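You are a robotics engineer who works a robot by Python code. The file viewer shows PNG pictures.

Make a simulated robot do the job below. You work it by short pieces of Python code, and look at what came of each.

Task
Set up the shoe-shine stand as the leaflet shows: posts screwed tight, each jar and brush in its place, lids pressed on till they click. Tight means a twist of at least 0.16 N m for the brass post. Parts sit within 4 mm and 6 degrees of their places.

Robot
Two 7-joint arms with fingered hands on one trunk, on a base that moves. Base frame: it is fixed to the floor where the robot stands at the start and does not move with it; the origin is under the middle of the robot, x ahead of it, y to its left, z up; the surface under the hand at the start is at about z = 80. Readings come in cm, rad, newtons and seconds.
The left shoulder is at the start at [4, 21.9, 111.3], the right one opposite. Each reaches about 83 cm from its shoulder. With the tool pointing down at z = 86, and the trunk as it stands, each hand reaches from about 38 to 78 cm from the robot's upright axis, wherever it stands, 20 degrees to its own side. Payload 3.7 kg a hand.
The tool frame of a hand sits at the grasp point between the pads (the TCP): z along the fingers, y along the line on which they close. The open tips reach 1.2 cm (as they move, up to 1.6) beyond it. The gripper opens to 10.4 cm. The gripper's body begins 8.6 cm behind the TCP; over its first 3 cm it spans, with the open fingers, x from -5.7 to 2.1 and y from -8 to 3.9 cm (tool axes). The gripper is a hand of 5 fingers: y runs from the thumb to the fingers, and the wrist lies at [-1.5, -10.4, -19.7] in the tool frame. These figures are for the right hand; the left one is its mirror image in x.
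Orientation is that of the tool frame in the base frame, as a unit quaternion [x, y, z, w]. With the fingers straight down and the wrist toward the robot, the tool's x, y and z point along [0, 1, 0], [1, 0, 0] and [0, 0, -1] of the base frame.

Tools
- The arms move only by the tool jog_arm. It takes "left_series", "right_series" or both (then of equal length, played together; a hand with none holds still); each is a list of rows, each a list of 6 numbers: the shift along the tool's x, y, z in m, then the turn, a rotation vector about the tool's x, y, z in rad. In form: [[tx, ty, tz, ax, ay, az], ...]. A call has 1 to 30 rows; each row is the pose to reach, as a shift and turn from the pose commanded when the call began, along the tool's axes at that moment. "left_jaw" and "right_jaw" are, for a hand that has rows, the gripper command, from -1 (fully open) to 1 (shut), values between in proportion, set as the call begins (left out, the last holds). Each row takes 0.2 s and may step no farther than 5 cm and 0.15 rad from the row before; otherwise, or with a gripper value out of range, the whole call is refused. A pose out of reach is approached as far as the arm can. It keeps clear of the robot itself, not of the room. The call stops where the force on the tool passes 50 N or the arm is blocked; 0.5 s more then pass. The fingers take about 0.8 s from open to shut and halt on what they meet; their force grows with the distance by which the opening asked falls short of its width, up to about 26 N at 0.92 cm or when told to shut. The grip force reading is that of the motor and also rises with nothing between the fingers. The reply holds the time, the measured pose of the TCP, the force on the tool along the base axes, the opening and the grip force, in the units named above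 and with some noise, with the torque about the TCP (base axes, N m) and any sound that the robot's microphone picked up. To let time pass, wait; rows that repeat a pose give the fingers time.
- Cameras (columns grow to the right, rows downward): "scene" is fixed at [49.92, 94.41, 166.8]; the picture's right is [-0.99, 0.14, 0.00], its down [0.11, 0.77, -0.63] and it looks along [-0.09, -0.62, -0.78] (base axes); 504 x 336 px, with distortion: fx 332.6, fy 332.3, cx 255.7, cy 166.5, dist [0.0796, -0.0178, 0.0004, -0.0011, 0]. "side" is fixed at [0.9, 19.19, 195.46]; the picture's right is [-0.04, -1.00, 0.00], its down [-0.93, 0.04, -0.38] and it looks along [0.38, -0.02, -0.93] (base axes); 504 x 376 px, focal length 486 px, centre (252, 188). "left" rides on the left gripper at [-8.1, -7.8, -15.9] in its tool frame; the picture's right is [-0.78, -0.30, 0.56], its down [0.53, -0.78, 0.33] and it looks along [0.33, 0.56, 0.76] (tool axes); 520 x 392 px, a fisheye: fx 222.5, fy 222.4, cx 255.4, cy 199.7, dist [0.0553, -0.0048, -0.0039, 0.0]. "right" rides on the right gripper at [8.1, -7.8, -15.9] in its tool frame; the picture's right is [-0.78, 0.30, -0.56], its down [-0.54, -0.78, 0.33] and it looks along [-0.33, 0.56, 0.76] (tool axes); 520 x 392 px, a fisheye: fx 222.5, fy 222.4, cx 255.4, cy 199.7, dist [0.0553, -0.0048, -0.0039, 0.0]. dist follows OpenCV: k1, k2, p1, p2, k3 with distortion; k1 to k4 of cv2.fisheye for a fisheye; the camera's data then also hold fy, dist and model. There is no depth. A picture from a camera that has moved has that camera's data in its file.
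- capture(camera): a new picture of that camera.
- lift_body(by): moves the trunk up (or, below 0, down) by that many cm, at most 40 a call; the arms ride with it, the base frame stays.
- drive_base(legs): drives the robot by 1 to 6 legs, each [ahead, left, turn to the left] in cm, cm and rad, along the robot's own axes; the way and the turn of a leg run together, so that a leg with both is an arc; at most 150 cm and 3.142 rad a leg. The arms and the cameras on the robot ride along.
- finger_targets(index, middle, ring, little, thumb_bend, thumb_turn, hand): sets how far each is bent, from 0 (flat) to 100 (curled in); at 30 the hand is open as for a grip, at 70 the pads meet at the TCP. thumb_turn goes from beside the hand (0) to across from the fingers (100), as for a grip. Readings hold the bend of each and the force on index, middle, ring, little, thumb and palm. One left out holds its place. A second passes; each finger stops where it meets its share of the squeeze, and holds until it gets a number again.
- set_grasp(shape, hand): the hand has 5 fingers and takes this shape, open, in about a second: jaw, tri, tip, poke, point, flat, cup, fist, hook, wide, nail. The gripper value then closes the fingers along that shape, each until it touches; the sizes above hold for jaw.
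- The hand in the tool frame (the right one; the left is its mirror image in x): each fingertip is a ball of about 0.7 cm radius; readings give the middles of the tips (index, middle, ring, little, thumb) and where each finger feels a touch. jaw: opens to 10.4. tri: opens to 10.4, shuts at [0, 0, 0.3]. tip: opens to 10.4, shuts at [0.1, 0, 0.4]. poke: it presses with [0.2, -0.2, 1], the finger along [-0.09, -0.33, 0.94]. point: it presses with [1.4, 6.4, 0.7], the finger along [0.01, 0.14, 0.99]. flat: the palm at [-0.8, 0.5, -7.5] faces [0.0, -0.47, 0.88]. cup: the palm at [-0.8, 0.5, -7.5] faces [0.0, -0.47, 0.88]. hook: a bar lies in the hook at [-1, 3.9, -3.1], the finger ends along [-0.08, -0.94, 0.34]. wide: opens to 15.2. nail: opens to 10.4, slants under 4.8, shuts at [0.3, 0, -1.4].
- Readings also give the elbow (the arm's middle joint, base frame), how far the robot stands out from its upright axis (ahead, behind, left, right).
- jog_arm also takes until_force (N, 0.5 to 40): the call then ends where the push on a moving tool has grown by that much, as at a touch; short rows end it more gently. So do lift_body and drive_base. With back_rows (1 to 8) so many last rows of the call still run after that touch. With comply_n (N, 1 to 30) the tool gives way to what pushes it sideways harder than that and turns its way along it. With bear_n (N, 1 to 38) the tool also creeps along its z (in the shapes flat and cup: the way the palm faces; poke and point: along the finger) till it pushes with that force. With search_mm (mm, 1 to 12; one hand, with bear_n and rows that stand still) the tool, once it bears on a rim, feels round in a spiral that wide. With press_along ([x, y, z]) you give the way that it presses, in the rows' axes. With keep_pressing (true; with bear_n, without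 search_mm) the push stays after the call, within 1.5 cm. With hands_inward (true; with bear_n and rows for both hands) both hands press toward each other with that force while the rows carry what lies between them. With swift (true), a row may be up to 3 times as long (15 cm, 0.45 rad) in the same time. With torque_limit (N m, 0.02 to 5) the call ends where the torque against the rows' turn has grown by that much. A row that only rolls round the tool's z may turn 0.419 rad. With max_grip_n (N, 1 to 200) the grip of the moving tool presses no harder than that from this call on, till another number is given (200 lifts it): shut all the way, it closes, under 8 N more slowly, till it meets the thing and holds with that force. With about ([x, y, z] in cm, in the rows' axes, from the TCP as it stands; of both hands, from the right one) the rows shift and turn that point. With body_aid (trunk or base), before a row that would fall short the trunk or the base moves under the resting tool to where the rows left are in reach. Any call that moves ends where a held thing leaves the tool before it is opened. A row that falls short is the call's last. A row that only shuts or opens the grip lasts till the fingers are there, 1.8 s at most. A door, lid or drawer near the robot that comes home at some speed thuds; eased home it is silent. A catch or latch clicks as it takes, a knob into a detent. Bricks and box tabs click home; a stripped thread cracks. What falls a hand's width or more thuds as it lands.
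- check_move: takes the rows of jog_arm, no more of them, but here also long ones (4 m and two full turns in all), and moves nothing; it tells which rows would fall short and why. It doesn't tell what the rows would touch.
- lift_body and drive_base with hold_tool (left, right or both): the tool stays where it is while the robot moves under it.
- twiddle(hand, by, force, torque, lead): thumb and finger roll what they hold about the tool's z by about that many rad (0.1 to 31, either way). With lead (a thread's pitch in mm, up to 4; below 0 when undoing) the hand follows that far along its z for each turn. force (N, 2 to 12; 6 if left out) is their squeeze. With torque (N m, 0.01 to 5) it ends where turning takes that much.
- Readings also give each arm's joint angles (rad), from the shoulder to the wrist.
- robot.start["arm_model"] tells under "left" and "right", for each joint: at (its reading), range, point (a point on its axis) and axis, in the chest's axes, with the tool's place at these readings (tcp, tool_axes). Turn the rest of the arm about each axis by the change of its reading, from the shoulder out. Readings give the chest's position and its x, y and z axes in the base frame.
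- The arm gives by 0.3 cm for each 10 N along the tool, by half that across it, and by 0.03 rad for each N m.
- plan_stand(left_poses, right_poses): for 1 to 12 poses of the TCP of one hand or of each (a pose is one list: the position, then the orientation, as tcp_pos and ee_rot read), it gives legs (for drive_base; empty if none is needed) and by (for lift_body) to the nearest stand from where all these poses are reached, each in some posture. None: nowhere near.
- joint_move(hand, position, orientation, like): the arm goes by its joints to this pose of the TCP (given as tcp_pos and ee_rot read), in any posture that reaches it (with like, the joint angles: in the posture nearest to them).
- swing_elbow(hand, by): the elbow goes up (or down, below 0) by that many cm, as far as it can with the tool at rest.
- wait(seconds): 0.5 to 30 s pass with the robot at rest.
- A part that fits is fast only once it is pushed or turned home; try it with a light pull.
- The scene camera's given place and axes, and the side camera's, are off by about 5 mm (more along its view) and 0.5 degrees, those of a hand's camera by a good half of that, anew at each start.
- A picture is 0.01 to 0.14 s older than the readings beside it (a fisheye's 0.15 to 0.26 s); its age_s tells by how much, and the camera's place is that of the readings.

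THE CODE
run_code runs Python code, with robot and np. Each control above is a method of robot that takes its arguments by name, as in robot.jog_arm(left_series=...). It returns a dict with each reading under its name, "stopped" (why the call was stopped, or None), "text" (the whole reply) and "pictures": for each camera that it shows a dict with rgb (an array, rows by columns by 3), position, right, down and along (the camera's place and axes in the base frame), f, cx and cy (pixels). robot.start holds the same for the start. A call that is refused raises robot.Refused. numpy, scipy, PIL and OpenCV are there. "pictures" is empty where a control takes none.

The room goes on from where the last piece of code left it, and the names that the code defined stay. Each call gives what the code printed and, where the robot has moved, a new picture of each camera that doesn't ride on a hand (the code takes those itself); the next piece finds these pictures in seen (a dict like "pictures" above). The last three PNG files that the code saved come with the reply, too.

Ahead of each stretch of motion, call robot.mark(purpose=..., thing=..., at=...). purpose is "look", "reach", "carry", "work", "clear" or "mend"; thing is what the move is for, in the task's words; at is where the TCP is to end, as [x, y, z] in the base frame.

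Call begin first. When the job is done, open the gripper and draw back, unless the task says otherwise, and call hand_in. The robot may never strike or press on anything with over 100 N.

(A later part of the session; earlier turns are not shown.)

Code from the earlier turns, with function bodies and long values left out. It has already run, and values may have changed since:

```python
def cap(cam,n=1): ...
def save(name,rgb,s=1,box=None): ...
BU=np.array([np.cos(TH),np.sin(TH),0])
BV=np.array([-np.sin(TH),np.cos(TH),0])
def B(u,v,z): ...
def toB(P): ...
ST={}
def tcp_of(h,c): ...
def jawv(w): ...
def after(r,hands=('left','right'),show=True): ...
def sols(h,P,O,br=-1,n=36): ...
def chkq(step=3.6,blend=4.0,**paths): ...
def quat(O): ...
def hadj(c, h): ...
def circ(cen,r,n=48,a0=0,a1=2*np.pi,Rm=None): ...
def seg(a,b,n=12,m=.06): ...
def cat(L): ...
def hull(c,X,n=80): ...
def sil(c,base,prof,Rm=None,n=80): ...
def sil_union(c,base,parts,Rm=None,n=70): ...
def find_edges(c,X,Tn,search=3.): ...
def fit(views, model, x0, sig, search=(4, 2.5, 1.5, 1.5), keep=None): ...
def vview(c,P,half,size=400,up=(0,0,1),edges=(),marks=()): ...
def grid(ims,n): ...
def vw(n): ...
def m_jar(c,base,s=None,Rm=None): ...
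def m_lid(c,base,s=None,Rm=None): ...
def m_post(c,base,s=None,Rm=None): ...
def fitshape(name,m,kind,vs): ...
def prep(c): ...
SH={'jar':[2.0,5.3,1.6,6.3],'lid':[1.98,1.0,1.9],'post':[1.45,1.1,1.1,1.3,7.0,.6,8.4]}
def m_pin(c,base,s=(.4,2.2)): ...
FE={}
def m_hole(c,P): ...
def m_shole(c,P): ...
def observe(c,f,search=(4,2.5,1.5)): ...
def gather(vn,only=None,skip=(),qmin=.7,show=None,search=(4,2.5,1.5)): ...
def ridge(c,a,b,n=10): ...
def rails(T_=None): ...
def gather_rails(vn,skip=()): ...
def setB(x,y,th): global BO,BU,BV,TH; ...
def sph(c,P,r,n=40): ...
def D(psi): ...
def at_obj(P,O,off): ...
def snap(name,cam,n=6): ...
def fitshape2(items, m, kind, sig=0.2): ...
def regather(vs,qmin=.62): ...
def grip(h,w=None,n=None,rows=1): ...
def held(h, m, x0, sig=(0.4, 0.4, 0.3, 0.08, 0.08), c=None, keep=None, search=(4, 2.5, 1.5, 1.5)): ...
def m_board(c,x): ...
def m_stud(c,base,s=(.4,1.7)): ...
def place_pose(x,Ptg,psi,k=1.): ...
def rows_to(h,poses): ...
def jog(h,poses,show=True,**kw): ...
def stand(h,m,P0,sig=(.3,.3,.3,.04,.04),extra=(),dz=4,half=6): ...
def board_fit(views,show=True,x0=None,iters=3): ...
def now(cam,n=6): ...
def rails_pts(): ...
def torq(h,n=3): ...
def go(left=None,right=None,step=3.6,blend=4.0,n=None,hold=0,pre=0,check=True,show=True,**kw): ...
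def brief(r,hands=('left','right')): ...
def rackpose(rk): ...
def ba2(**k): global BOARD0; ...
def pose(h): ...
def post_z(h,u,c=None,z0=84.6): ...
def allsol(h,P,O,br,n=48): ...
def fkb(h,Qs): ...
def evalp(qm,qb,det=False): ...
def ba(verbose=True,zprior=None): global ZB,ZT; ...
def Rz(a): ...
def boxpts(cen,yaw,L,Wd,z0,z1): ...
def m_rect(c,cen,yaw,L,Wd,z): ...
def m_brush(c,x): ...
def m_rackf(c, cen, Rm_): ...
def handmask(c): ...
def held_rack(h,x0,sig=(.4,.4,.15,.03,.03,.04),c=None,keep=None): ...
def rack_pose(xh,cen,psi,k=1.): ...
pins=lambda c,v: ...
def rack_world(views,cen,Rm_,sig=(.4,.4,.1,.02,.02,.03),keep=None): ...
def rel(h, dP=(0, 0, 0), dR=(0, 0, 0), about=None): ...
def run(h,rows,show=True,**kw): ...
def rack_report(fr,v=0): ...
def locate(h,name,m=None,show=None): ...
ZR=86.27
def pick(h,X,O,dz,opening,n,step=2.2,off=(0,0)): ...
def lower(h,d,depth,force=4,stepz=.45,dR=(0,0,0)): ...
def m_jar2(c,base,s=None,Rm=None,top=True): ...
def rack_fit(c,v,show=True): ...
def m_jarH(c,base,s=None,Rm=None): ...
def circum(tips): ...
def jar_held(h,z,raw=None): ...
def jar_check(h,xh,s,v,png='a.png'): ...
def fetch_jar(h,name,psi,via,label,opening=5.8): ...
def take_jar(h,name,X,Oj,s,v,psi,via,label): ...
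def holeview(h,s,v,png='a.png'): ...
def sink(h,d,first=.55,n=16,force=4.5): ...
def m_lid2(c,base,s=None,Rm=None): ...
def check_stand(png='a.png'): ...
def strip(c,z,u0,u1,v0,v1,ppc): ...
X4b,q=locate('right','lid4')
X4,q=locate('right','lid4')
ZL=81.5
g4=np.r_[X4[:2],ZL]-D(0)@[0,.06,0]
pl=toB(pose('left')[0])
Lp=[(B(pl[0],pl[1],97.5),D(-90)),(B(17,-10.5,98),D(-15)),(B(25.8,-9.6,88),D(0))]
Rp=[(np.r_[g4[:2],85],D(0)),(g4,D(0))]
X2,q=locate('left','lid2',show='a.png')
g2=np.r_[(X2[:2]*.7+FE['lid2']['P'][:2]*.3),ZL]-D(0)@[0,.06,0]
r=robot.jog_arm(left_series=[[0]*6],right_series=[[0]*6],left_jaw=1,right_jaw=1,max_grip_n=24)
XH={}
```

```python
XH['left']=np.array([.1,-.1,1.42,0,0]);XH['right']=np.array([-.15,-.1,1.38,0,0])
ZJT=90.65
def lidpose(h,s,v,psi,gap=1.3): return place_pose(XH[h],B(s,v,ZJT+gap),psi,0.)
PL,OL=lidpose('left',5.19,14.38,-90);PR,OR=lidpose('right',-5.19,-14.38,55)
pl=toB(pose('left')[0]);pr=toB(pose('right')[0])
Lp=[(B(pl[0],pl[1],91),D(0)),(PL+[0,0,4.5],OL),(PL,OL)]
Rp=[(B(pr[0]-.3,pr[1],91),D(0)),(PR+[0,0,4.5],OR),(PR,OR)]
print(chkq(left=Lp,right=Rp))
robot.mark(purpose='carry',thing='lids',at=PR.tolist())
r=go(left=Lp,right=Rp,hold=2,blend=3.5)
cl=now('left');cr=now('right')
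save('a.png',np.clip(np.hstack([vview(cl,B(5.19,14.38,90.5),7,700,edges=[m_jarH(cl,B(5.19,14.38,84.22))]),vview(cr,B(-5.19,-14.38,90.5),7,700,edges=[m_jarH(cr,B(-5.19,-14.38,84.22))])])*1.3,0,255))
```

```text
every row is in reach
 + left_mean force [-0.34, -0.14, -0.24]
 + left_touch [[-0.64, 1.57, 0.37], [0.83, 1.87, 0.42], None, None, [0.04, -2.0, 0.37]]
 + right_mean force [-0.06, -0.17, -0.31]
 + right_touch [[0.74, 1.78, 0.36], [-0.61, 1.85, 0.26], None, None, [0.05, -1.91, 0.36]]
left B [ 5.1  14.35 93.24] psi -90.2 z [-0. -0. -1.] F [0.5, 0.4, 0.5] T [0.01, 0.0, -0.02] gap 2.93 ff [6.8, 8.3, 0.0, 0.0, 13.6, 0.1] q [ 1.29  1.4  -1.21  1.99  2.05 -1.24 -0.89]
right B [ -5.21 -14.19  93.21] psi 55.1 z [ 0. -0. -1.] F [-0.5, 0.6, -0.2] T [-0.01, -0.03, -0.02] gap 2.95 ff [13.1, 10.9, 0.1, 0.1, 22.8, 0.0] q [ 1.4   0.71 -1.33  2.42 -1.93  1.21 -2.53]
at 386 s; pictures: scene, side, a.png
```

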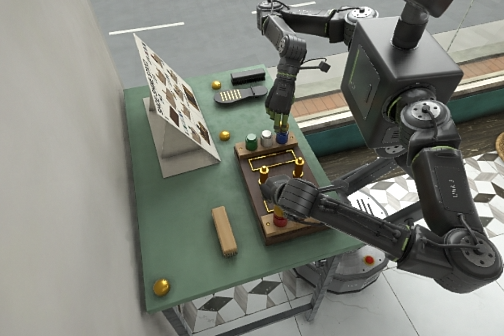

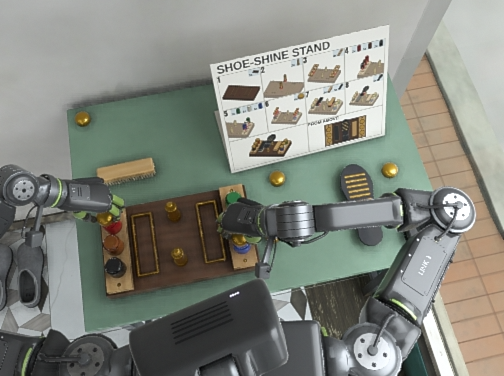

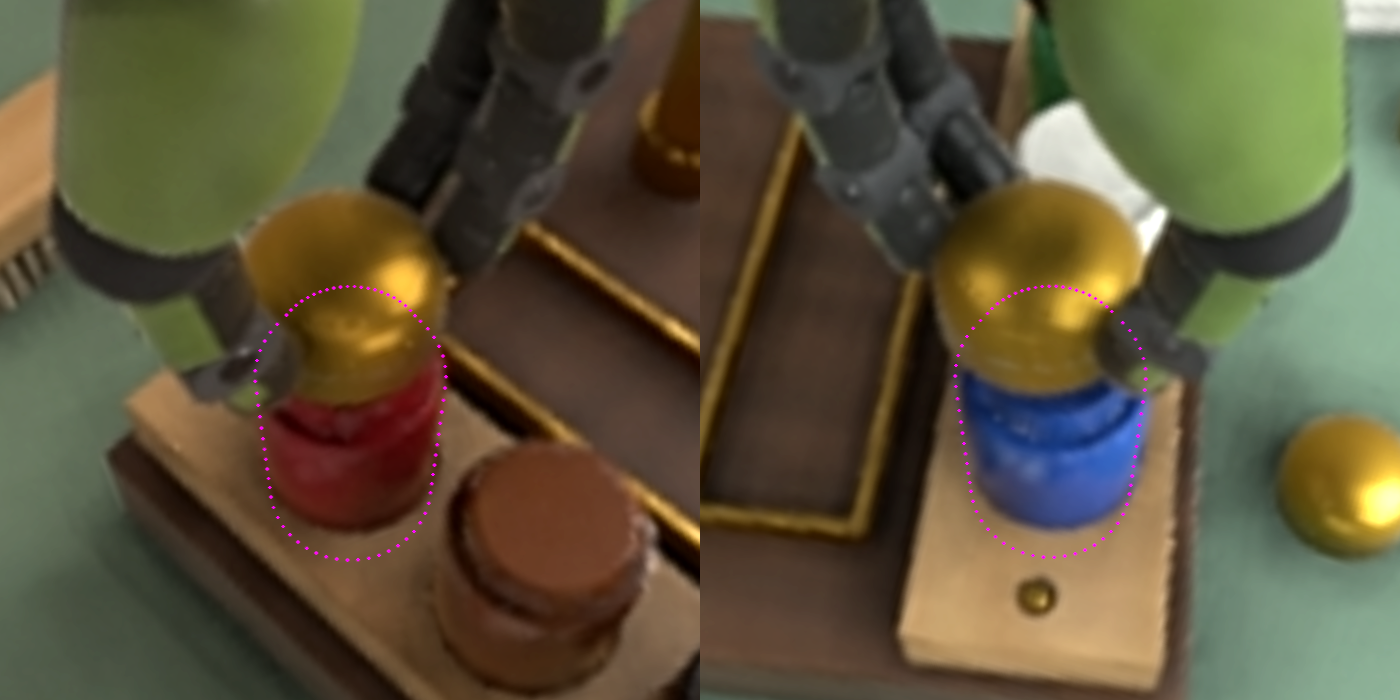

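```python
def m_jarvis(c,base):
    # visible edges of a seated jar under a hovering lid: sides, near arc at rack top, near shoulder arc
    d=np.asarray(c['position'])-base;a0=np.arctan2(d[1],d[0]);dist=np.hypot(d[0],d[1]);r=1.97;al=np.arccos(r/dist)
    E=[]
    for sg in(1,-1):
        e=np.array([np.cos(a0+sg*al),np.sin(a0+sg*al),0])*r
        E.append(seg(base+e+[0,0,2.2],base+e+[0,0,5.0],10,0))
    for z,rr,w in((ZR-84.22,1.99,1.2),(5.48,1.93,1.0)):
        a=a0+np.linspace(-w,w,18);E.append((base+np.c_[rr*np.cos(a),rr*np.sin(a),0*a+z],np.c_[-np.sin(a),np.cos(a),0*a]))
    return cat(E)
def lid_check(h,s,v,png='a.png'):
    raw=prep(cap(h,6));P,O=tcp_of(h,raw);ci=circum(ST[h+'_fingertips'])
    x,cc,E,fr=held(h,m_lid2,XH[h],sig=(.15,.15,.2,.01,.01),c=raw,search=(3,2,1.5,1.5))
    print('  by fingertips',ci,'tips',ST[h+'_fingertips'][0],ST[h+'_fingertips'][1],ST[h+'_fingertips'][4])
    b0=B(s,v,84.22);xj,q=fit([cc],lambda c,x:m_jarvis(c,b0+[x[0],x[1],0]),[0,0],[.3,.3],(3,2,1.5,1.2));jb=b0+[xj[0],xj[1],0]
    cen,Rm_=rack_fit(cc,v);hole=cen+Rm_@[s,0,0]
    d=jb+[0,0,6.43]-fr[0];d2=hole-fr[0]
    print('jar q %.2f'%q,'to jar top (u,v,z)',np.array([d@BU,d@BV,d[2]]),' by rack',np.array([d2@BU,d2@BV]),'in tool',O.T@d)
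    im=np.clip(vview(cc,jb+[0,0,6],5,700,edges=[E,m_jarvis(cc,jb)])*1.3,0,255)
    im2=np.clip(vview(cc,jb+[0,0,6],5,700)*1.3,0,255)
    save(png,np.hstack([im,im2]));return x,d,d2
xl,dl,dl2=lid_check('left',5.19,14.38,'a.png')
xr,dr,dr2=lid_check('right',-5.19,-14.38,'b.png')
```

```text
held [ 0.19 -0.03  1.59] tilt deg [-0.   -0.04] q 0.62
  by fingertips [ 0.32 -0.13] tips [-0.9, 2.0, 0.37] [0.93, 2.25, 0.42] [-0.04, -2.49, 0.27]
rack off [-0.06  0.02 -0.  ] -0.08 deg q 0.63
jar q 0.52 to jar top (u,v,z) [-0.2  -0.06 -1.08]  by rack [-0.13 -0.1 ] in tool [-0.2   0.05  1.08]
held [-0.14  0.05  1.41] tilt deg [-0.01  0.03] q 0.72
  by fingertips [-0.1   0.01] tips [0.85, 2.13, 0.41] [-0.83, 2.22, 0.26] [0.04, -2.24, 0.27]
rack off [ 0.02 -0.13  0.  ] -0.12 deg q 0.36
jar q 0.66 to jar top (u,v,z) [-0.23 -0.33 -1.14]  by rack [-0.15 -0.33] in tool [ 0.   -0.41  1.14]
at 386 s; pictures: a.png, b.png
```

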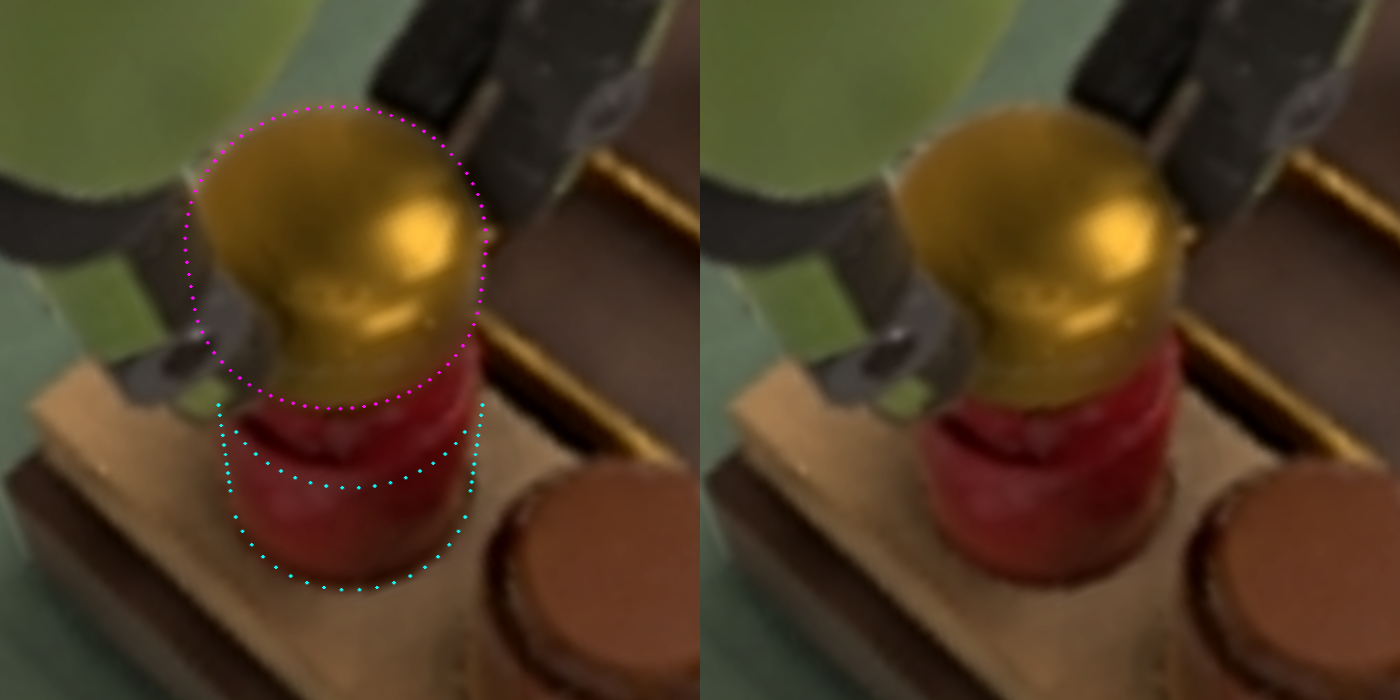

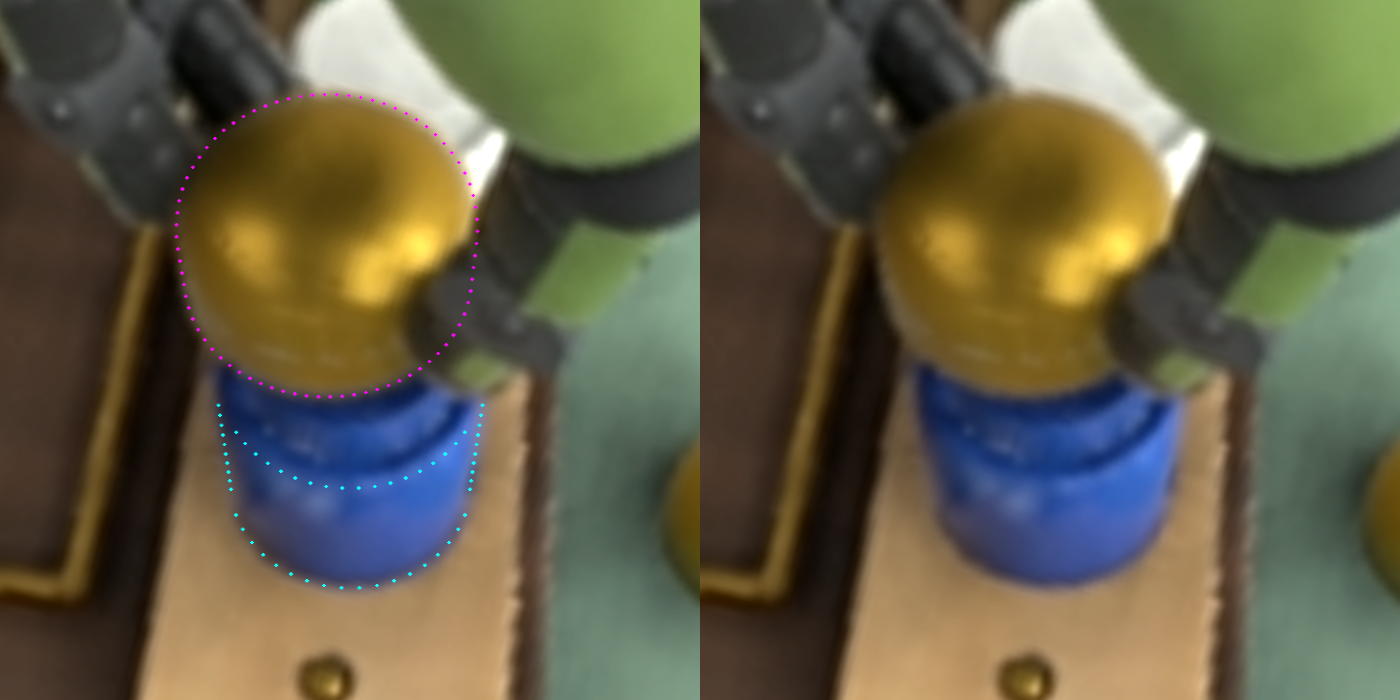

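```python
d=.7*dr2+.3*dr
robot.mark(purpose='carry',thing='lid for the blue jar',at=(pose('right')[0]+[d[0],d[1],-2]).tolist())
r=sink('right',d,first=.7,n=14,force=4.5)
print(r['text'])
holeview('right',-5.19,-14.38)
c=now('right');save('b.png',np.clip(vview(c,B(-5.19,-14.38,90.2),5,800)*1.3,0,255))
```

```text
+ right_mean force [0.08, 0.22, 3.68]
 + right_touch [[0.64, 1.84, 0.4], [-0.67, 1.92, 0.34], None, None, [-0.11, -1.93, 0.34]]
right B [ -5.31 -14.37  92.03] psi 55.1 z [ 0.01  0.   -1.  ] F [0.5, -0.5, 3.4] T [0.07, -0.02, -0.01] gap 2.95 ff [13.3, 12.2, 0.0, 0.1, 23.6, 0.0] q [ 1.36  0.73 -1.36  2.42 -1.98  1.19 -2.54]
 went down 1.26
clock: 389.5
left_tcp_pos: [36.74, 49.86, 93.25]
left_ee_rot: [0.997, 0.076, -0.001, 0.001]
left_contact_force: [-0.2, 0.2, -0.4]
left_mean force: [0.14, -0.08, -0.11]
left_wrist_torque: [0.0, -0.02, 0.03]
left_finger_gap: 2.92
left_grip_force: 16.8
left_shape: tri
left_bend: [60.0, 59.0, 100.0, 100.0, 57.0, 100.0]
left_finger forces: [6.5, 8.0, 0.0, 0.0, 13.7, 0.0]
left_fingertips: [[-0.9, 2.0, 0.37], [0.93, 2.25, 0.42], [2.53, -0.39, -6.47], [3.76, -0.64, -7.05], [-0.05, -2.42, 0.27]]
left_touch: [[-0.66, 1.54, 0.38], [0.81, 1.82, 0.33], -, -, [0.12, -2.04, 0.4]]
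left_joint angles: [1.29, 1.396, -1.211, 1.993, 2.054, -1.237, -0.892]
left_elbow: [11.27, 74.66, 110.63]
right_tcp_pos: [30.93, 19.89, 92.03]
right_ee_rot: [0.225, 0.974, 0.003, 0.002]
right_contact_force: [0.5, -0.5, 3.4]
right_mean force: [0.08, 0.22, 3.68]
right_wrist_torque: [0.07, -0.02, -0.01]
right_finger_gap: 2.95
right_grip_force: 23.1
right_shape: tri
right_bend: [59.0, 59.0, 100.0, 100.0, 57.0, 100.0]
right_finger forces: [13.3, 12.2, 0.0, 0.1, 23.6, 0.0]
right_fingertips: [[0.87, 2.05, 0.38], [-0.83, 2.22, 0.26], [-2.51, -0.37, -6.6], [-3.72, -0.55, -7.15], [-0.02, -2.46, 0.34]]
right_touch: [[0.64, 1.84, 0.4], [-0.67, 1.92, 0.34], -, -, [-0.11, -1.93, 0.34]]
right_joint angles: [1.36, 0.728, -1.356, 2.424, -1.979, 1.187, -2.539]
right_elbow: [28.58, -19.19, 106.68]
right joints allow a turn about the tool's z of: [0.349, -0.175]
trunk travel left (down, up): [-35.6, 11.6]
robot x, y, heading: [-0.0, 21.89, 0.001]
stands out: [43.3, 37.2, 59.7, 48.2]
chest position: [0.16, 22.14, 111.52]
chest axes: [[1.0, 0.0014, -0.0008], [-0.0014, 1.0, -0.001], [0.0008, 0.001, 1.0]]
at 389 s; pictures: scene, side, a.png, b.png
```

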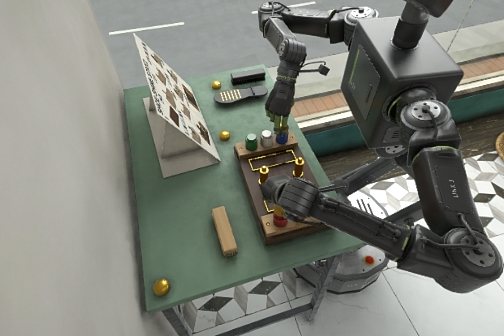

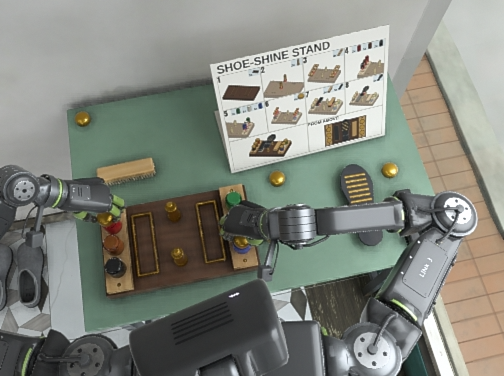

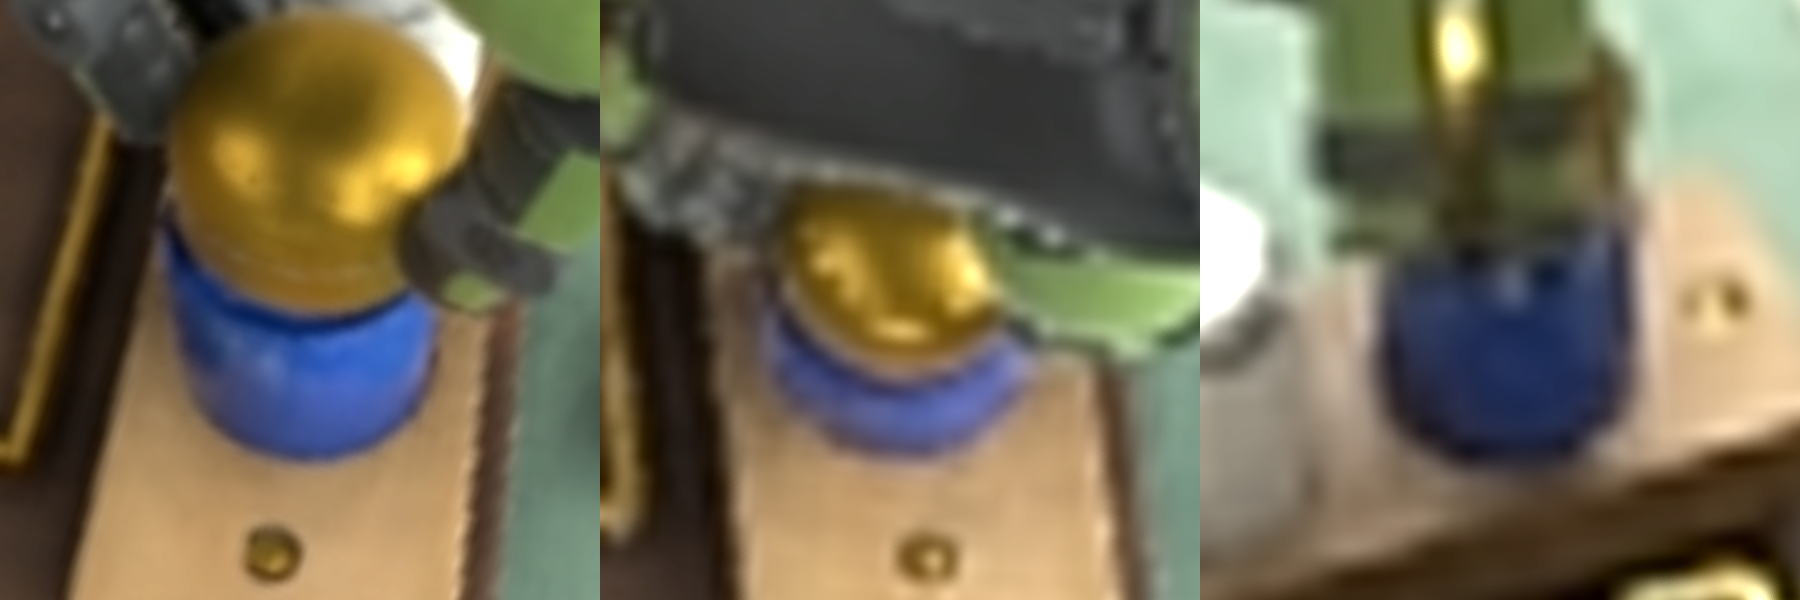

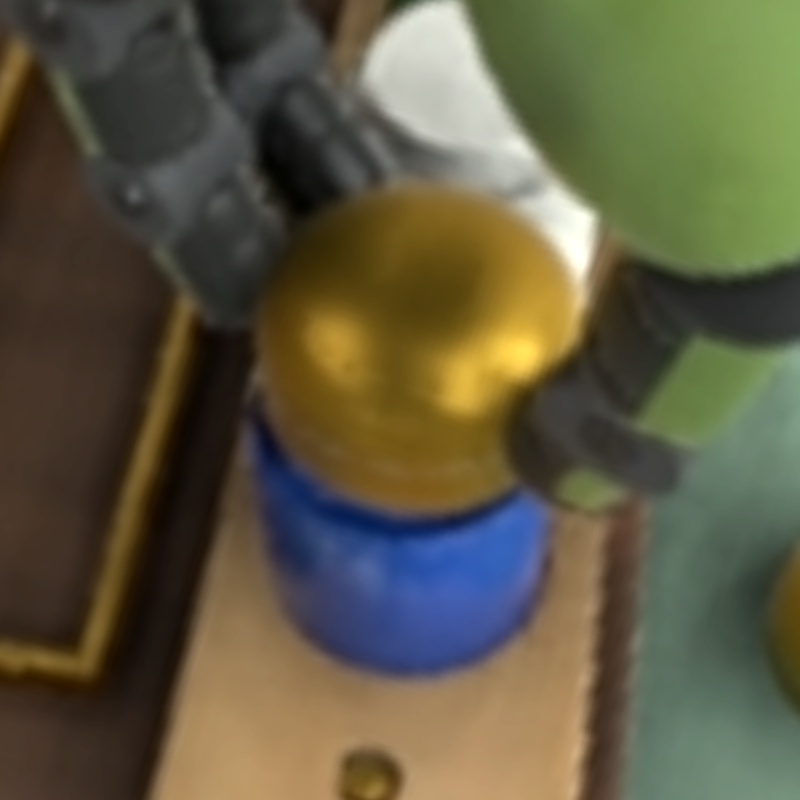

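```python
def m_jarvis(c,base):
    d=np.asarray(c['position'])-base;a0=np.arctan2(d[1],d[0]);dist=np.hypot(d[0],d[1]);r=1.95;al=np.arccos(r/dist)
    E=[]
    for sg in(1,-1):
        e=np.array([np.cos(a0+sg*al),np.sin(a0+sg*al),0])*r
        E.append(seg(base+e+[0,0,2.2],base+e+[0,0,4.8],12,0))
    for z,rr,w in((ZR-84.22,1.95,1.25),):
        a=a0+np.linspace(-w,w,24);E.append((base+np.c_[rr*np.cos(a),rr*np.sin(a),0*a+z],np.c_[-np.sin(a),np.cos(a),0*a]))
    return cat(E)
SH['lid2']=[1.89,1.1,2.25,.97]
xr,dr,dr2=lid_check('right',-5.19,-14.38,'b.png')
xr,dr,dr2=lid_check('right',-5.19,-14.38,'b.png')
xl,dl,dl2=lid_check('left',5.19,14.38,'a.png')
```

```text
held [-0.06 -0.1   1.13] tilt deg [-0.08 -0.09] q 0.78
  by fingertips [-0.2  -0.12] tips [0.87, 2.05, 0.38] [-0.83, 2.22, 0.26] [-0.02, -2.46, 0.34]
rack off [ 0.14 -0.08 -0.  ] 0.01 deg q 0.38
jar q 0.90 to jar top (u,v,z) [ 0.02  0.17 -0.09]  by rack [0.15 0.15] in tool [0.08 0.14 0.09]
held [-0.07 -0.09  1.13] tilt deg [-0.08 -0.08] q 0.78
  by fingertips [-0.2  -0.12] tips [0.87, 2.05, 0.38] [-0.83, 2.22, 0.26] [-0.02, -2.46, 0.34]
rack off [ 0.14 -0.07  0.  ] 0.03 deg q 0.38
jar q 0.90 to jar top (u,v,z) [ 0.01  0.17 -0.08]  by rack [0.14 0.15] in tool [0.09 0.14 0.09]
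held [ 0.08 -0.14  1.35] tilt deg [-0.1   0.05] q 0.66
  by fingertips [ 0.31 -0.1 ] tips [-0.9, 2.0, 0.37] [0.93, 2.25, 0.42] [-0.05, -2.42, 0.27]
rack off [-0.04  0.07  0.02] -0.10 deg q 0.58
jar q 0.77 to jar top (u,v,z) [-0.02 -0.01 -1.32]  by rack [ 0.04 -0.15] in tool [-0.02  0.    1.32]
at 389 s; pictures: b.png, a.png
```

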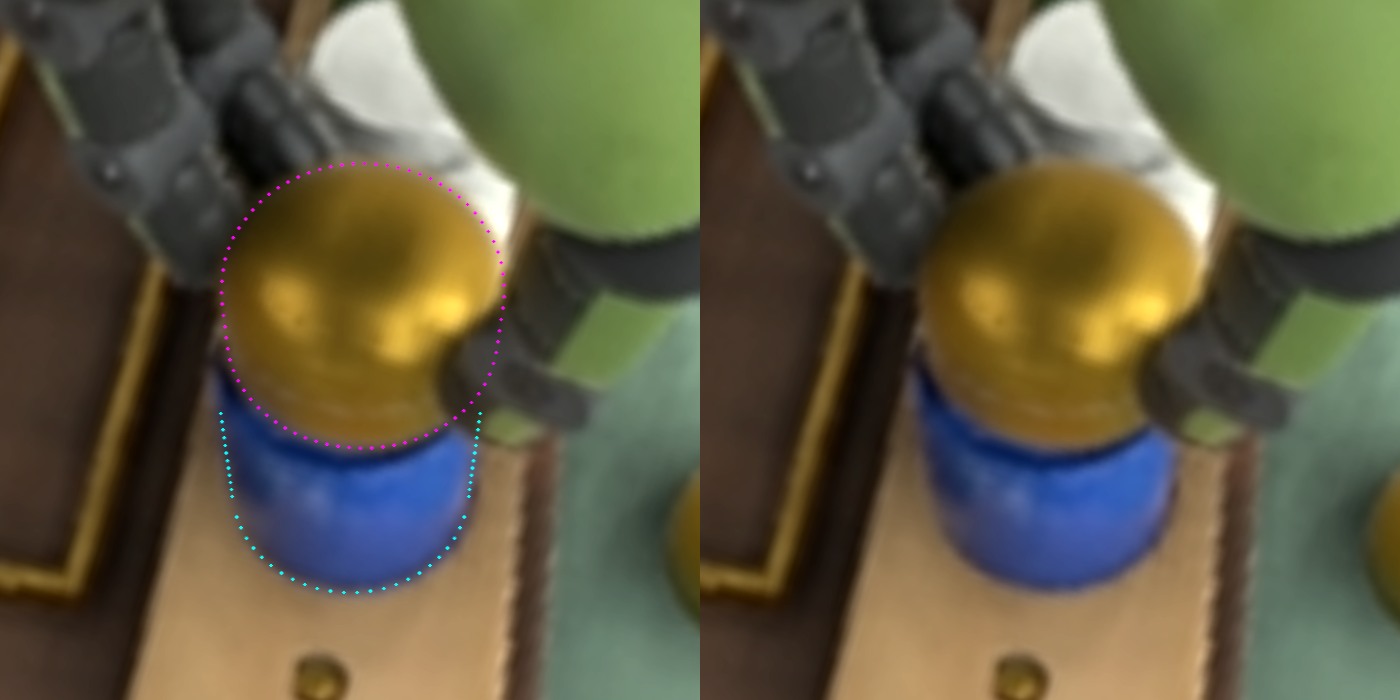

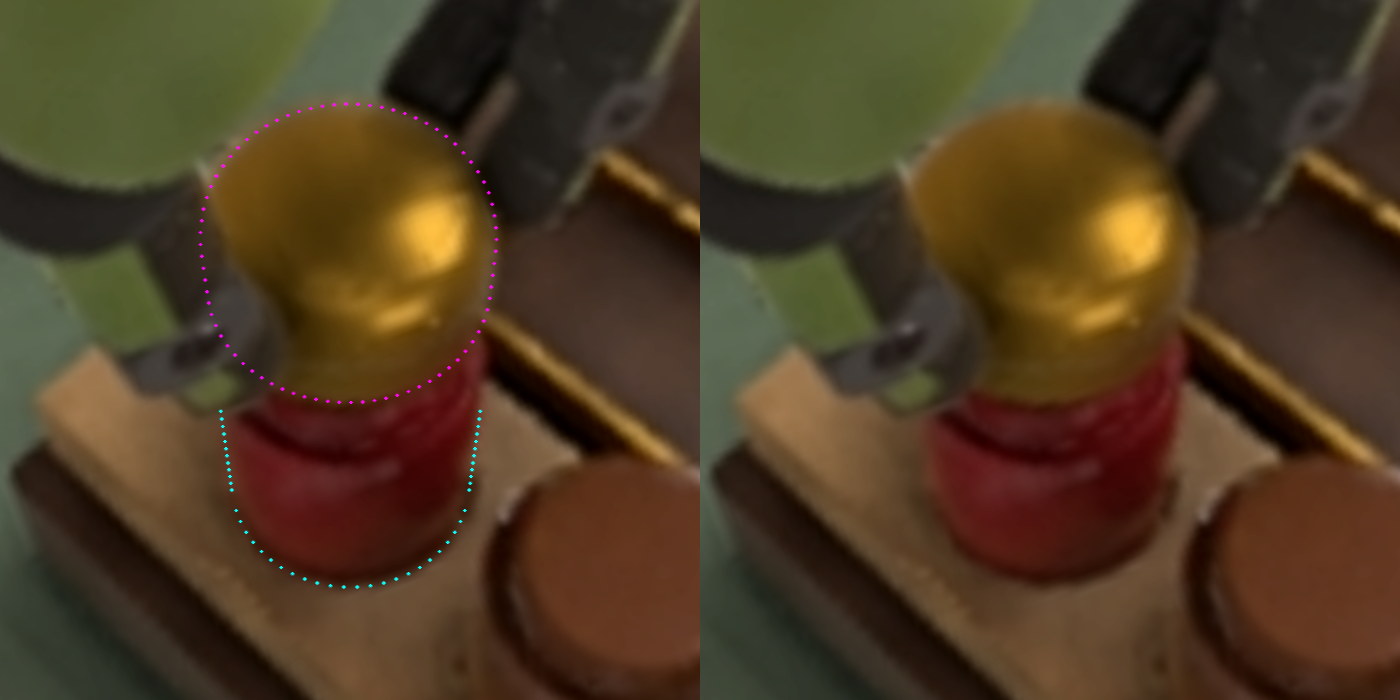

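```python
d=.6*dr+.4*dr2
z0=pose('right')[0][2]
row=rel('right',np.r_[d[:2],.12])
r=run('right',[row]*11,bear_n=4.5);print('down',z0-pose('right')[0][2],r.get('sound'))
xr,dr,dr2=lid_check('right',-5.19,-14.38,'b.png')
```

```text
+ right_mean force [0.05, -0.21, 3.65]
 + right_touch [[0.7, 1.82, 0.39], [-0.76, 1.93, 0.31], None, None, [-0.08, -1.84, 0.26]]
right B [ -5.25 -14.22  91.74] psi 55.2 z [ 0.  0. -1.] F [0.3, -0.1, -1.1] T [0.01, -0.01, 0.02] gap 2.94 ff [12.9, 12.0, 0.0, 0.0, 23.5, 0.1] q [ 1.36  0.72 -1.36  2.42 -1.98  1.19 -2.54]
down 0.19851534288338257 None
held [-0.06 -0.13  1.14] tilt deg [-0.06 -0.16] q 0.70
  by fingertips [-0.2  -0.12] tips [0.87, 2.05, 0.38] [-0.83, 2.22, 0.26] [-0.02, -2.46, 0.34]
rack off [-0.02 -0.05  0.01] -0.07 deg q 0.38
jar q 0.94 to jar top (u,v,z) [0.02 0.07 0.03]  by rack [0.15 0.07] in tool [ 0.02  0.07 -0.03]
at 392 s; pictures: scene, side, b.png
```

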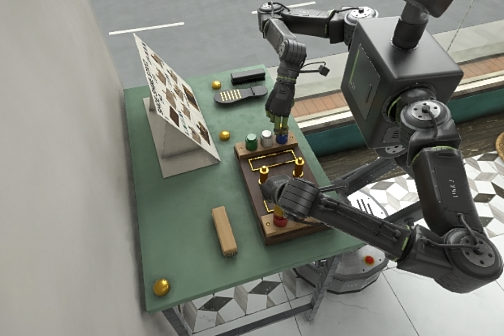

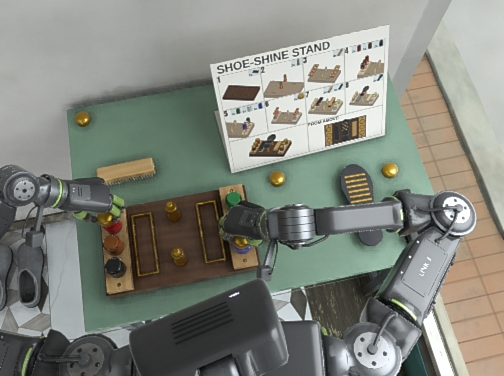

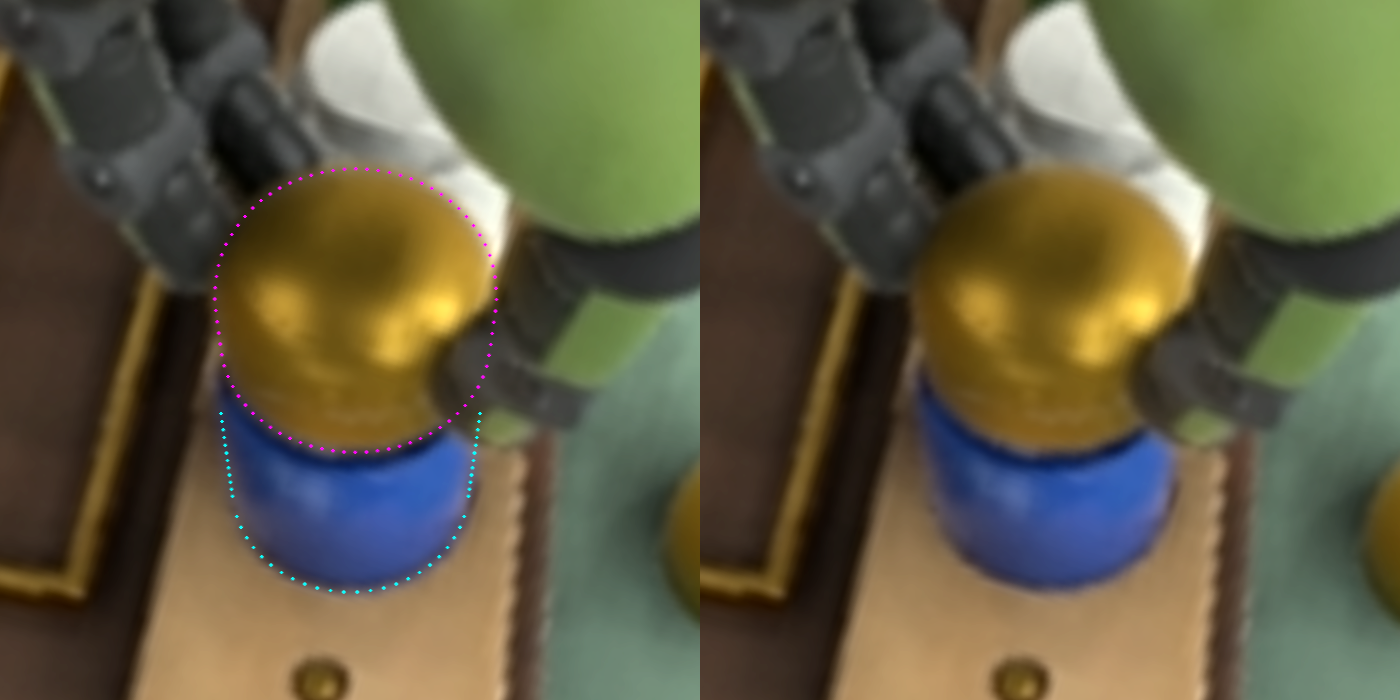

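```python
z0=pose('right')[0][2]
robot.mark(purpose='work',thing='lid on the blue jar',at=(pose('right')[0]-[0,0,.8]).tolist())
r=run('right',[[0]*6]*5,bear_n=20,search_mm=2.5);print('down',z0-pose('right')[0][2])
print(r['text'][:600])
xr,dr,dr2=lid_check('right',-5.19,-14.38,'b.png')
```

```text
STOPPED: stopped in row 5 (right hand): it sank and bears again, or is held from two sides; the commanded pose is now the measured one
 + right_mean force [-0.47, 0.08, 8.41]
 + right_touch [[0.77, 1.66, 0.44], [-0.65, 1.86, 0.28], None, None, [-0.09, -1.92, 0.33]]
 + the right tool went since the first touch [-0.02, 0.02, -0.1]
 + heard snap
right B [ -5.29 -14.33  91.11] psi 55.1 z [ 0.01  0.01 -1.  ] F [-0.3, -0.7, 5.0] T [-0.01, 0.04, -0.02] gap 2.95 ff [12.2, 11.4, 0.0, 0.1, 23.8, 0.0] q [ 1.34  0.72 -1.37  2.42 -2.02  1.18 -2.54]
down 0.6204812680135205
clock: 394.0
left_tcp_pos: [36.8, 49.83, 93.27]
left_ee_rot: [0.997, 0.076, -0.001, 0.001]
left_contact_force: [-0.3, 0.3, 0.2]
left_mean force: [-0.02, -0.07, -0.19]
left_wrist_torque: [0.0, 0.03, -0.01]
left_finger_gap: 2.92
left_grip_force: 16.3
left_shape: tri
left_bend: [60.0, 59.0, 100.0, 100.0, 57.0, 100.0]
left_finger forces: [6.5, 7.9, 0.0, 0.0, 13.6, 0.0]
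left_fingertips: [[-0.9, 2.0, 0.37], [0.93, 2.25, 0.42], [2.53, -0.39, -6.47], [3.76, -0.64, -7.05], [-0.05, -2.42, 0.27]]
left_touch: [[-0.65, 1.61, 0.48], [0.8, 1.81, 0.37], -, -, [0.11, -1.97, 0.39]]
left_joint angles: [1.292, 1.
held [-0.1  -0.09  1.18] tilt deg [-0.03 -0.13] q 0.74
  by fingertips [-0.2  -0.12] tips [0.87, 2.05, 0.38] [-0.83, 2.22, 0.26] [-0.02, -2.46, 0.34]
rack off [ 0.07  0.01 -0.02] 0.02 deg q 0.40
jar q 0.71 to jar top (u,v,z) [-0.07 -0.01  0.68]  by rack [ 0.05 -0.  ] in tool [ 0.05 -0.04 -0.68]
at 394 s; pictures: scene, side, b.png
```

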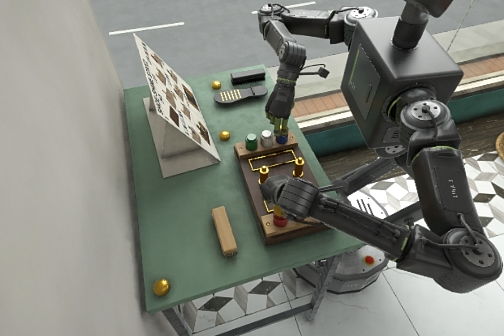

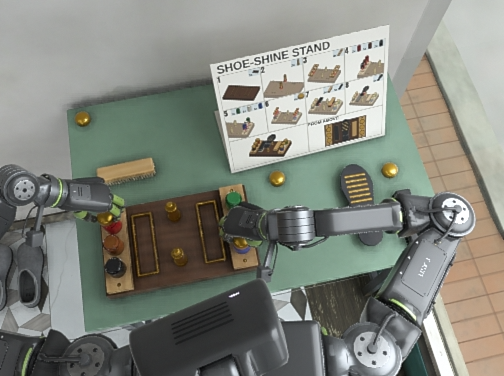

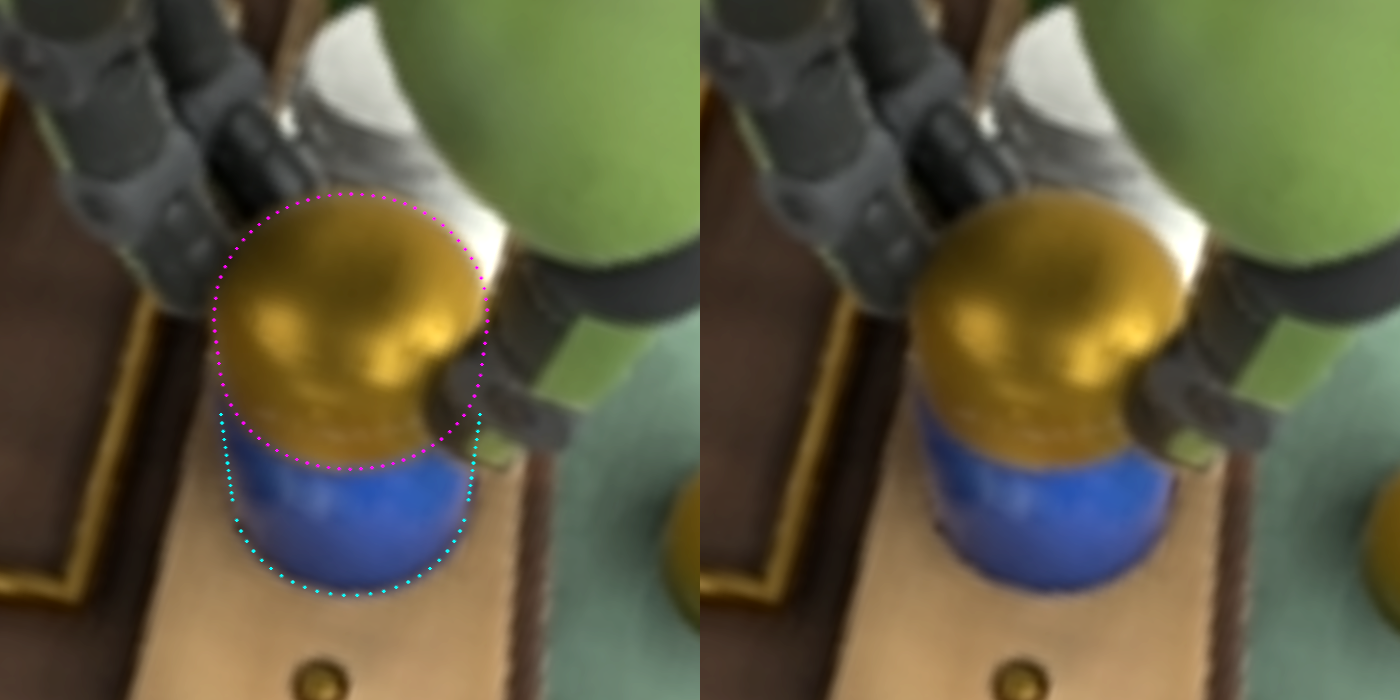

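```python
c0=now('right')
robot.mark(purpose='work',thing='lid on the blue jar (light pull)',at=(pose('right')[0]+[0,0,.6]).tolist())
r=run('right',[rel('right',[0,0,.35]),rel('right',[0,0,.7]),rel('right',[0,0,.7])])
c1=now('right')
save('a.png',np.clip(np.hstack([vview(c,B(-5.19,-14.38,90),5,700) for c in(c0,c1)])*1.3,0,255))
```

```text
+ right_touch [[0.82, 1.85, 0.4], [-0.71, 1.92, 0.34], None, None, [-0.14, -1.95, 0.29]]
right B [ -5.32 -14.32  91.74] psi 55.1 z [ 0.01  0.01 -1.  ] F [0.4, -1.2, -1.8] T [-0.02, 0.06, -0.01] gap 2.94 ff [12.0, 11.4, 0.0, 0.0, 22.5, 0.0] q [ 1.35  0.72 -1.36  2.42 -1.99  1.19 -2.54]
at 395 s; pictures: scene, side, a.png
```

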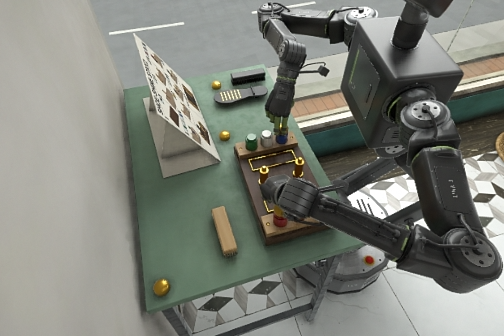

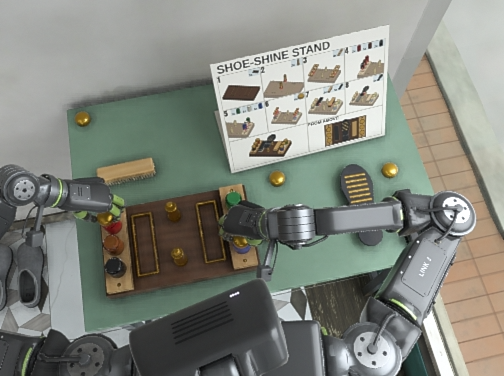

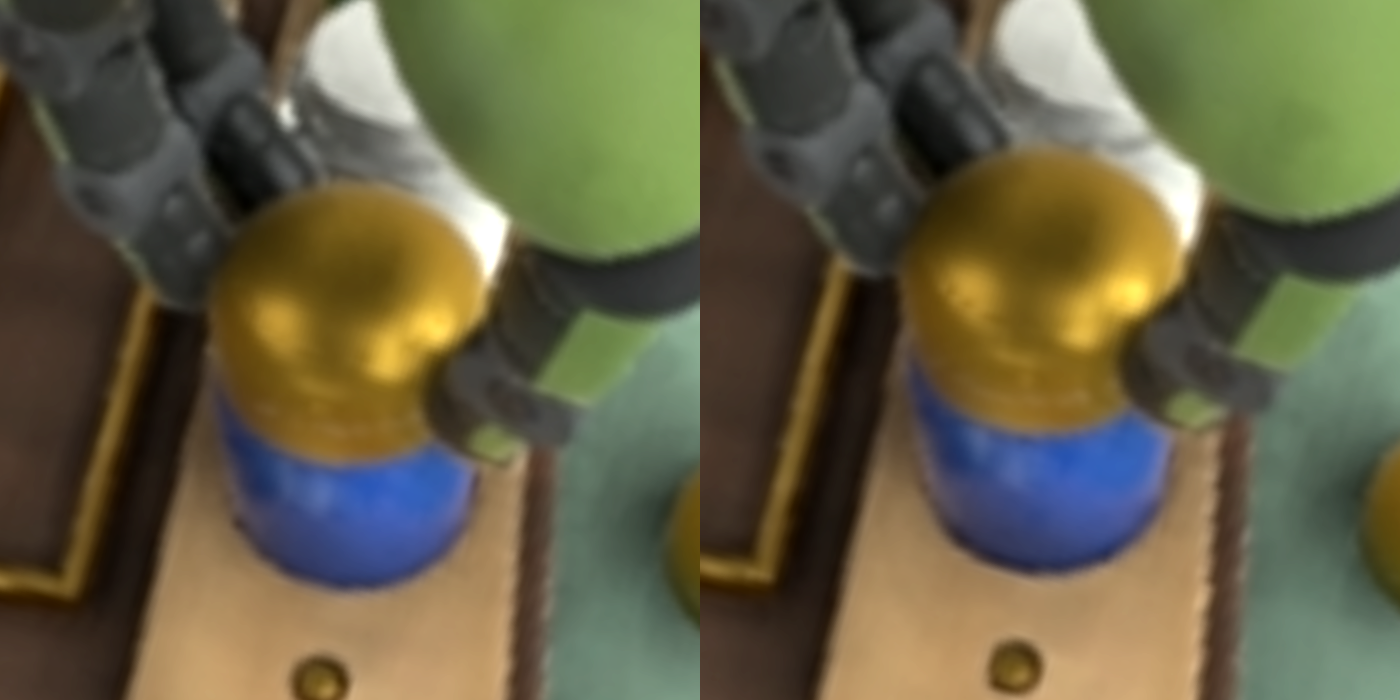

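```python
robot.mark(purpose='work',thing='blue jar with lid (press back home)',at=(pose('right')[0]-[0,0,.65]).tolist())
r=sink('right',[0,0],first=.5,n=6,force=6)
def press_lid(h,d,name,gap=.25):
    z0=pose(h)[0][2]
    robot.mark(purpose='work',thing='lid on the %s jar'%name,at=(pose(h)[0]+d-[0,0,.7]).tolist())
    r=run(h,[rel(h,np.r_[d[:2],(d[2]+gap)*.5]),rel(h,np.r_[d[:2],d[2]+gap])],show=False)
    r=run(h,[[0]*6]*5,bear_n=18,search_mm=2.5);print('down',z0-pose(h)[0][2],'HEARD',r.get('heard'));return r
xl,dl,dl2=lid_check('left',5.19,14.38,'a.png')
r=press_lid('left',np.r_[.6*dl[:2]+.4*dl2[:2],dl[2]],'red',gap=.3)
xl,dl,dl2=lid_check('left',5.19,14.38,'a.png')
```

```text
+ right_mean force [0.14, -0.52, 7.76]
 + right_touch [[0.78, 1.79, 0.46], [-0.69, 1.91, 0.22], None, None, [-0.1, -1.9, 0.26]]
right B [ -5.29 -14.3   91.2 ] psi 55.0 z [ 0.01  0.01 -1.  ] F [-0.2, 0.9, 4.4] T [-0.04, -0.01, -0.03] gap 2.95 ff [12.6, 11.8, 0.1, 0.0, 22.9, 0.0] q [ 1.34  0.72 -1.37  2.42 -2.02  1.18 -2.54]
 went down 0.67
held [ 0.09 -0.14  1.36] tilt deg [-0.1   0.05] q 0.68
  by fingertips [ 0.31 -0.1 ] tips [-0.9, 2.0, 0.37] [0.93, 2.25, 0.42] [-0.05, -2.42, 0.27]
rack off [-0.03  0.11  0.01] -0.10 deg q 0.59
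jar q 0.73 to jar top (u,v,z) [-0.07 -0.01 -1.29]  by rack [ 0.01 -0.12] in tool [-0.07  0.    1.29]
STOPPED: stopped in row 5 (left hand): it sank and bears again, or is held from two sides; the commanded pose is now the measured one
 + left_mean force [-0.41, 0.61, 6.68]
 + left_touch [[-0.77, 1.52, 0.31], [0.73, 1.82, 0.3], None, None, [0.07, -2.01, 0.26]]
 + the left tool went since the first touch [0.0, -0.01, -0.16]
 + heard snap
left B [ 5.06 14.41 91.18] psi -89.4 z [ 0.01  0.   -1.  ] F [-1.2, 0.7, 5.4] T [0.02, 0.0, -0.01] gap 2.93 ff [11.1, 12.4, 0.0, 0.1, 22.7, 0.1] q [ 1.24  1.4  -1.23  2.01  2.02 -1.18 -0.9 ]
down 2.098888031215921 HEARD snap
held [ 0.1  -0.14  1.28] tilt deg [-0.13  0.06] q 0.61
  by fingertips [ 0.32 -0.15] tips [-0.9, 1.88, 0.25] [0.91, 2.15, 0.26] [-0.01, -2.43, 0.27]
rack off [-0.13  0.07 -0.09] -0.02 deg q 0.59
jar q 0.60 to jar top (u,v,z) [-0.18  0.06  0.79]  by rack [-0.03 -0.05] in tool [-0.18 -0.06 -0.79]
at 399 s; pictures: scene, side, a.png
```

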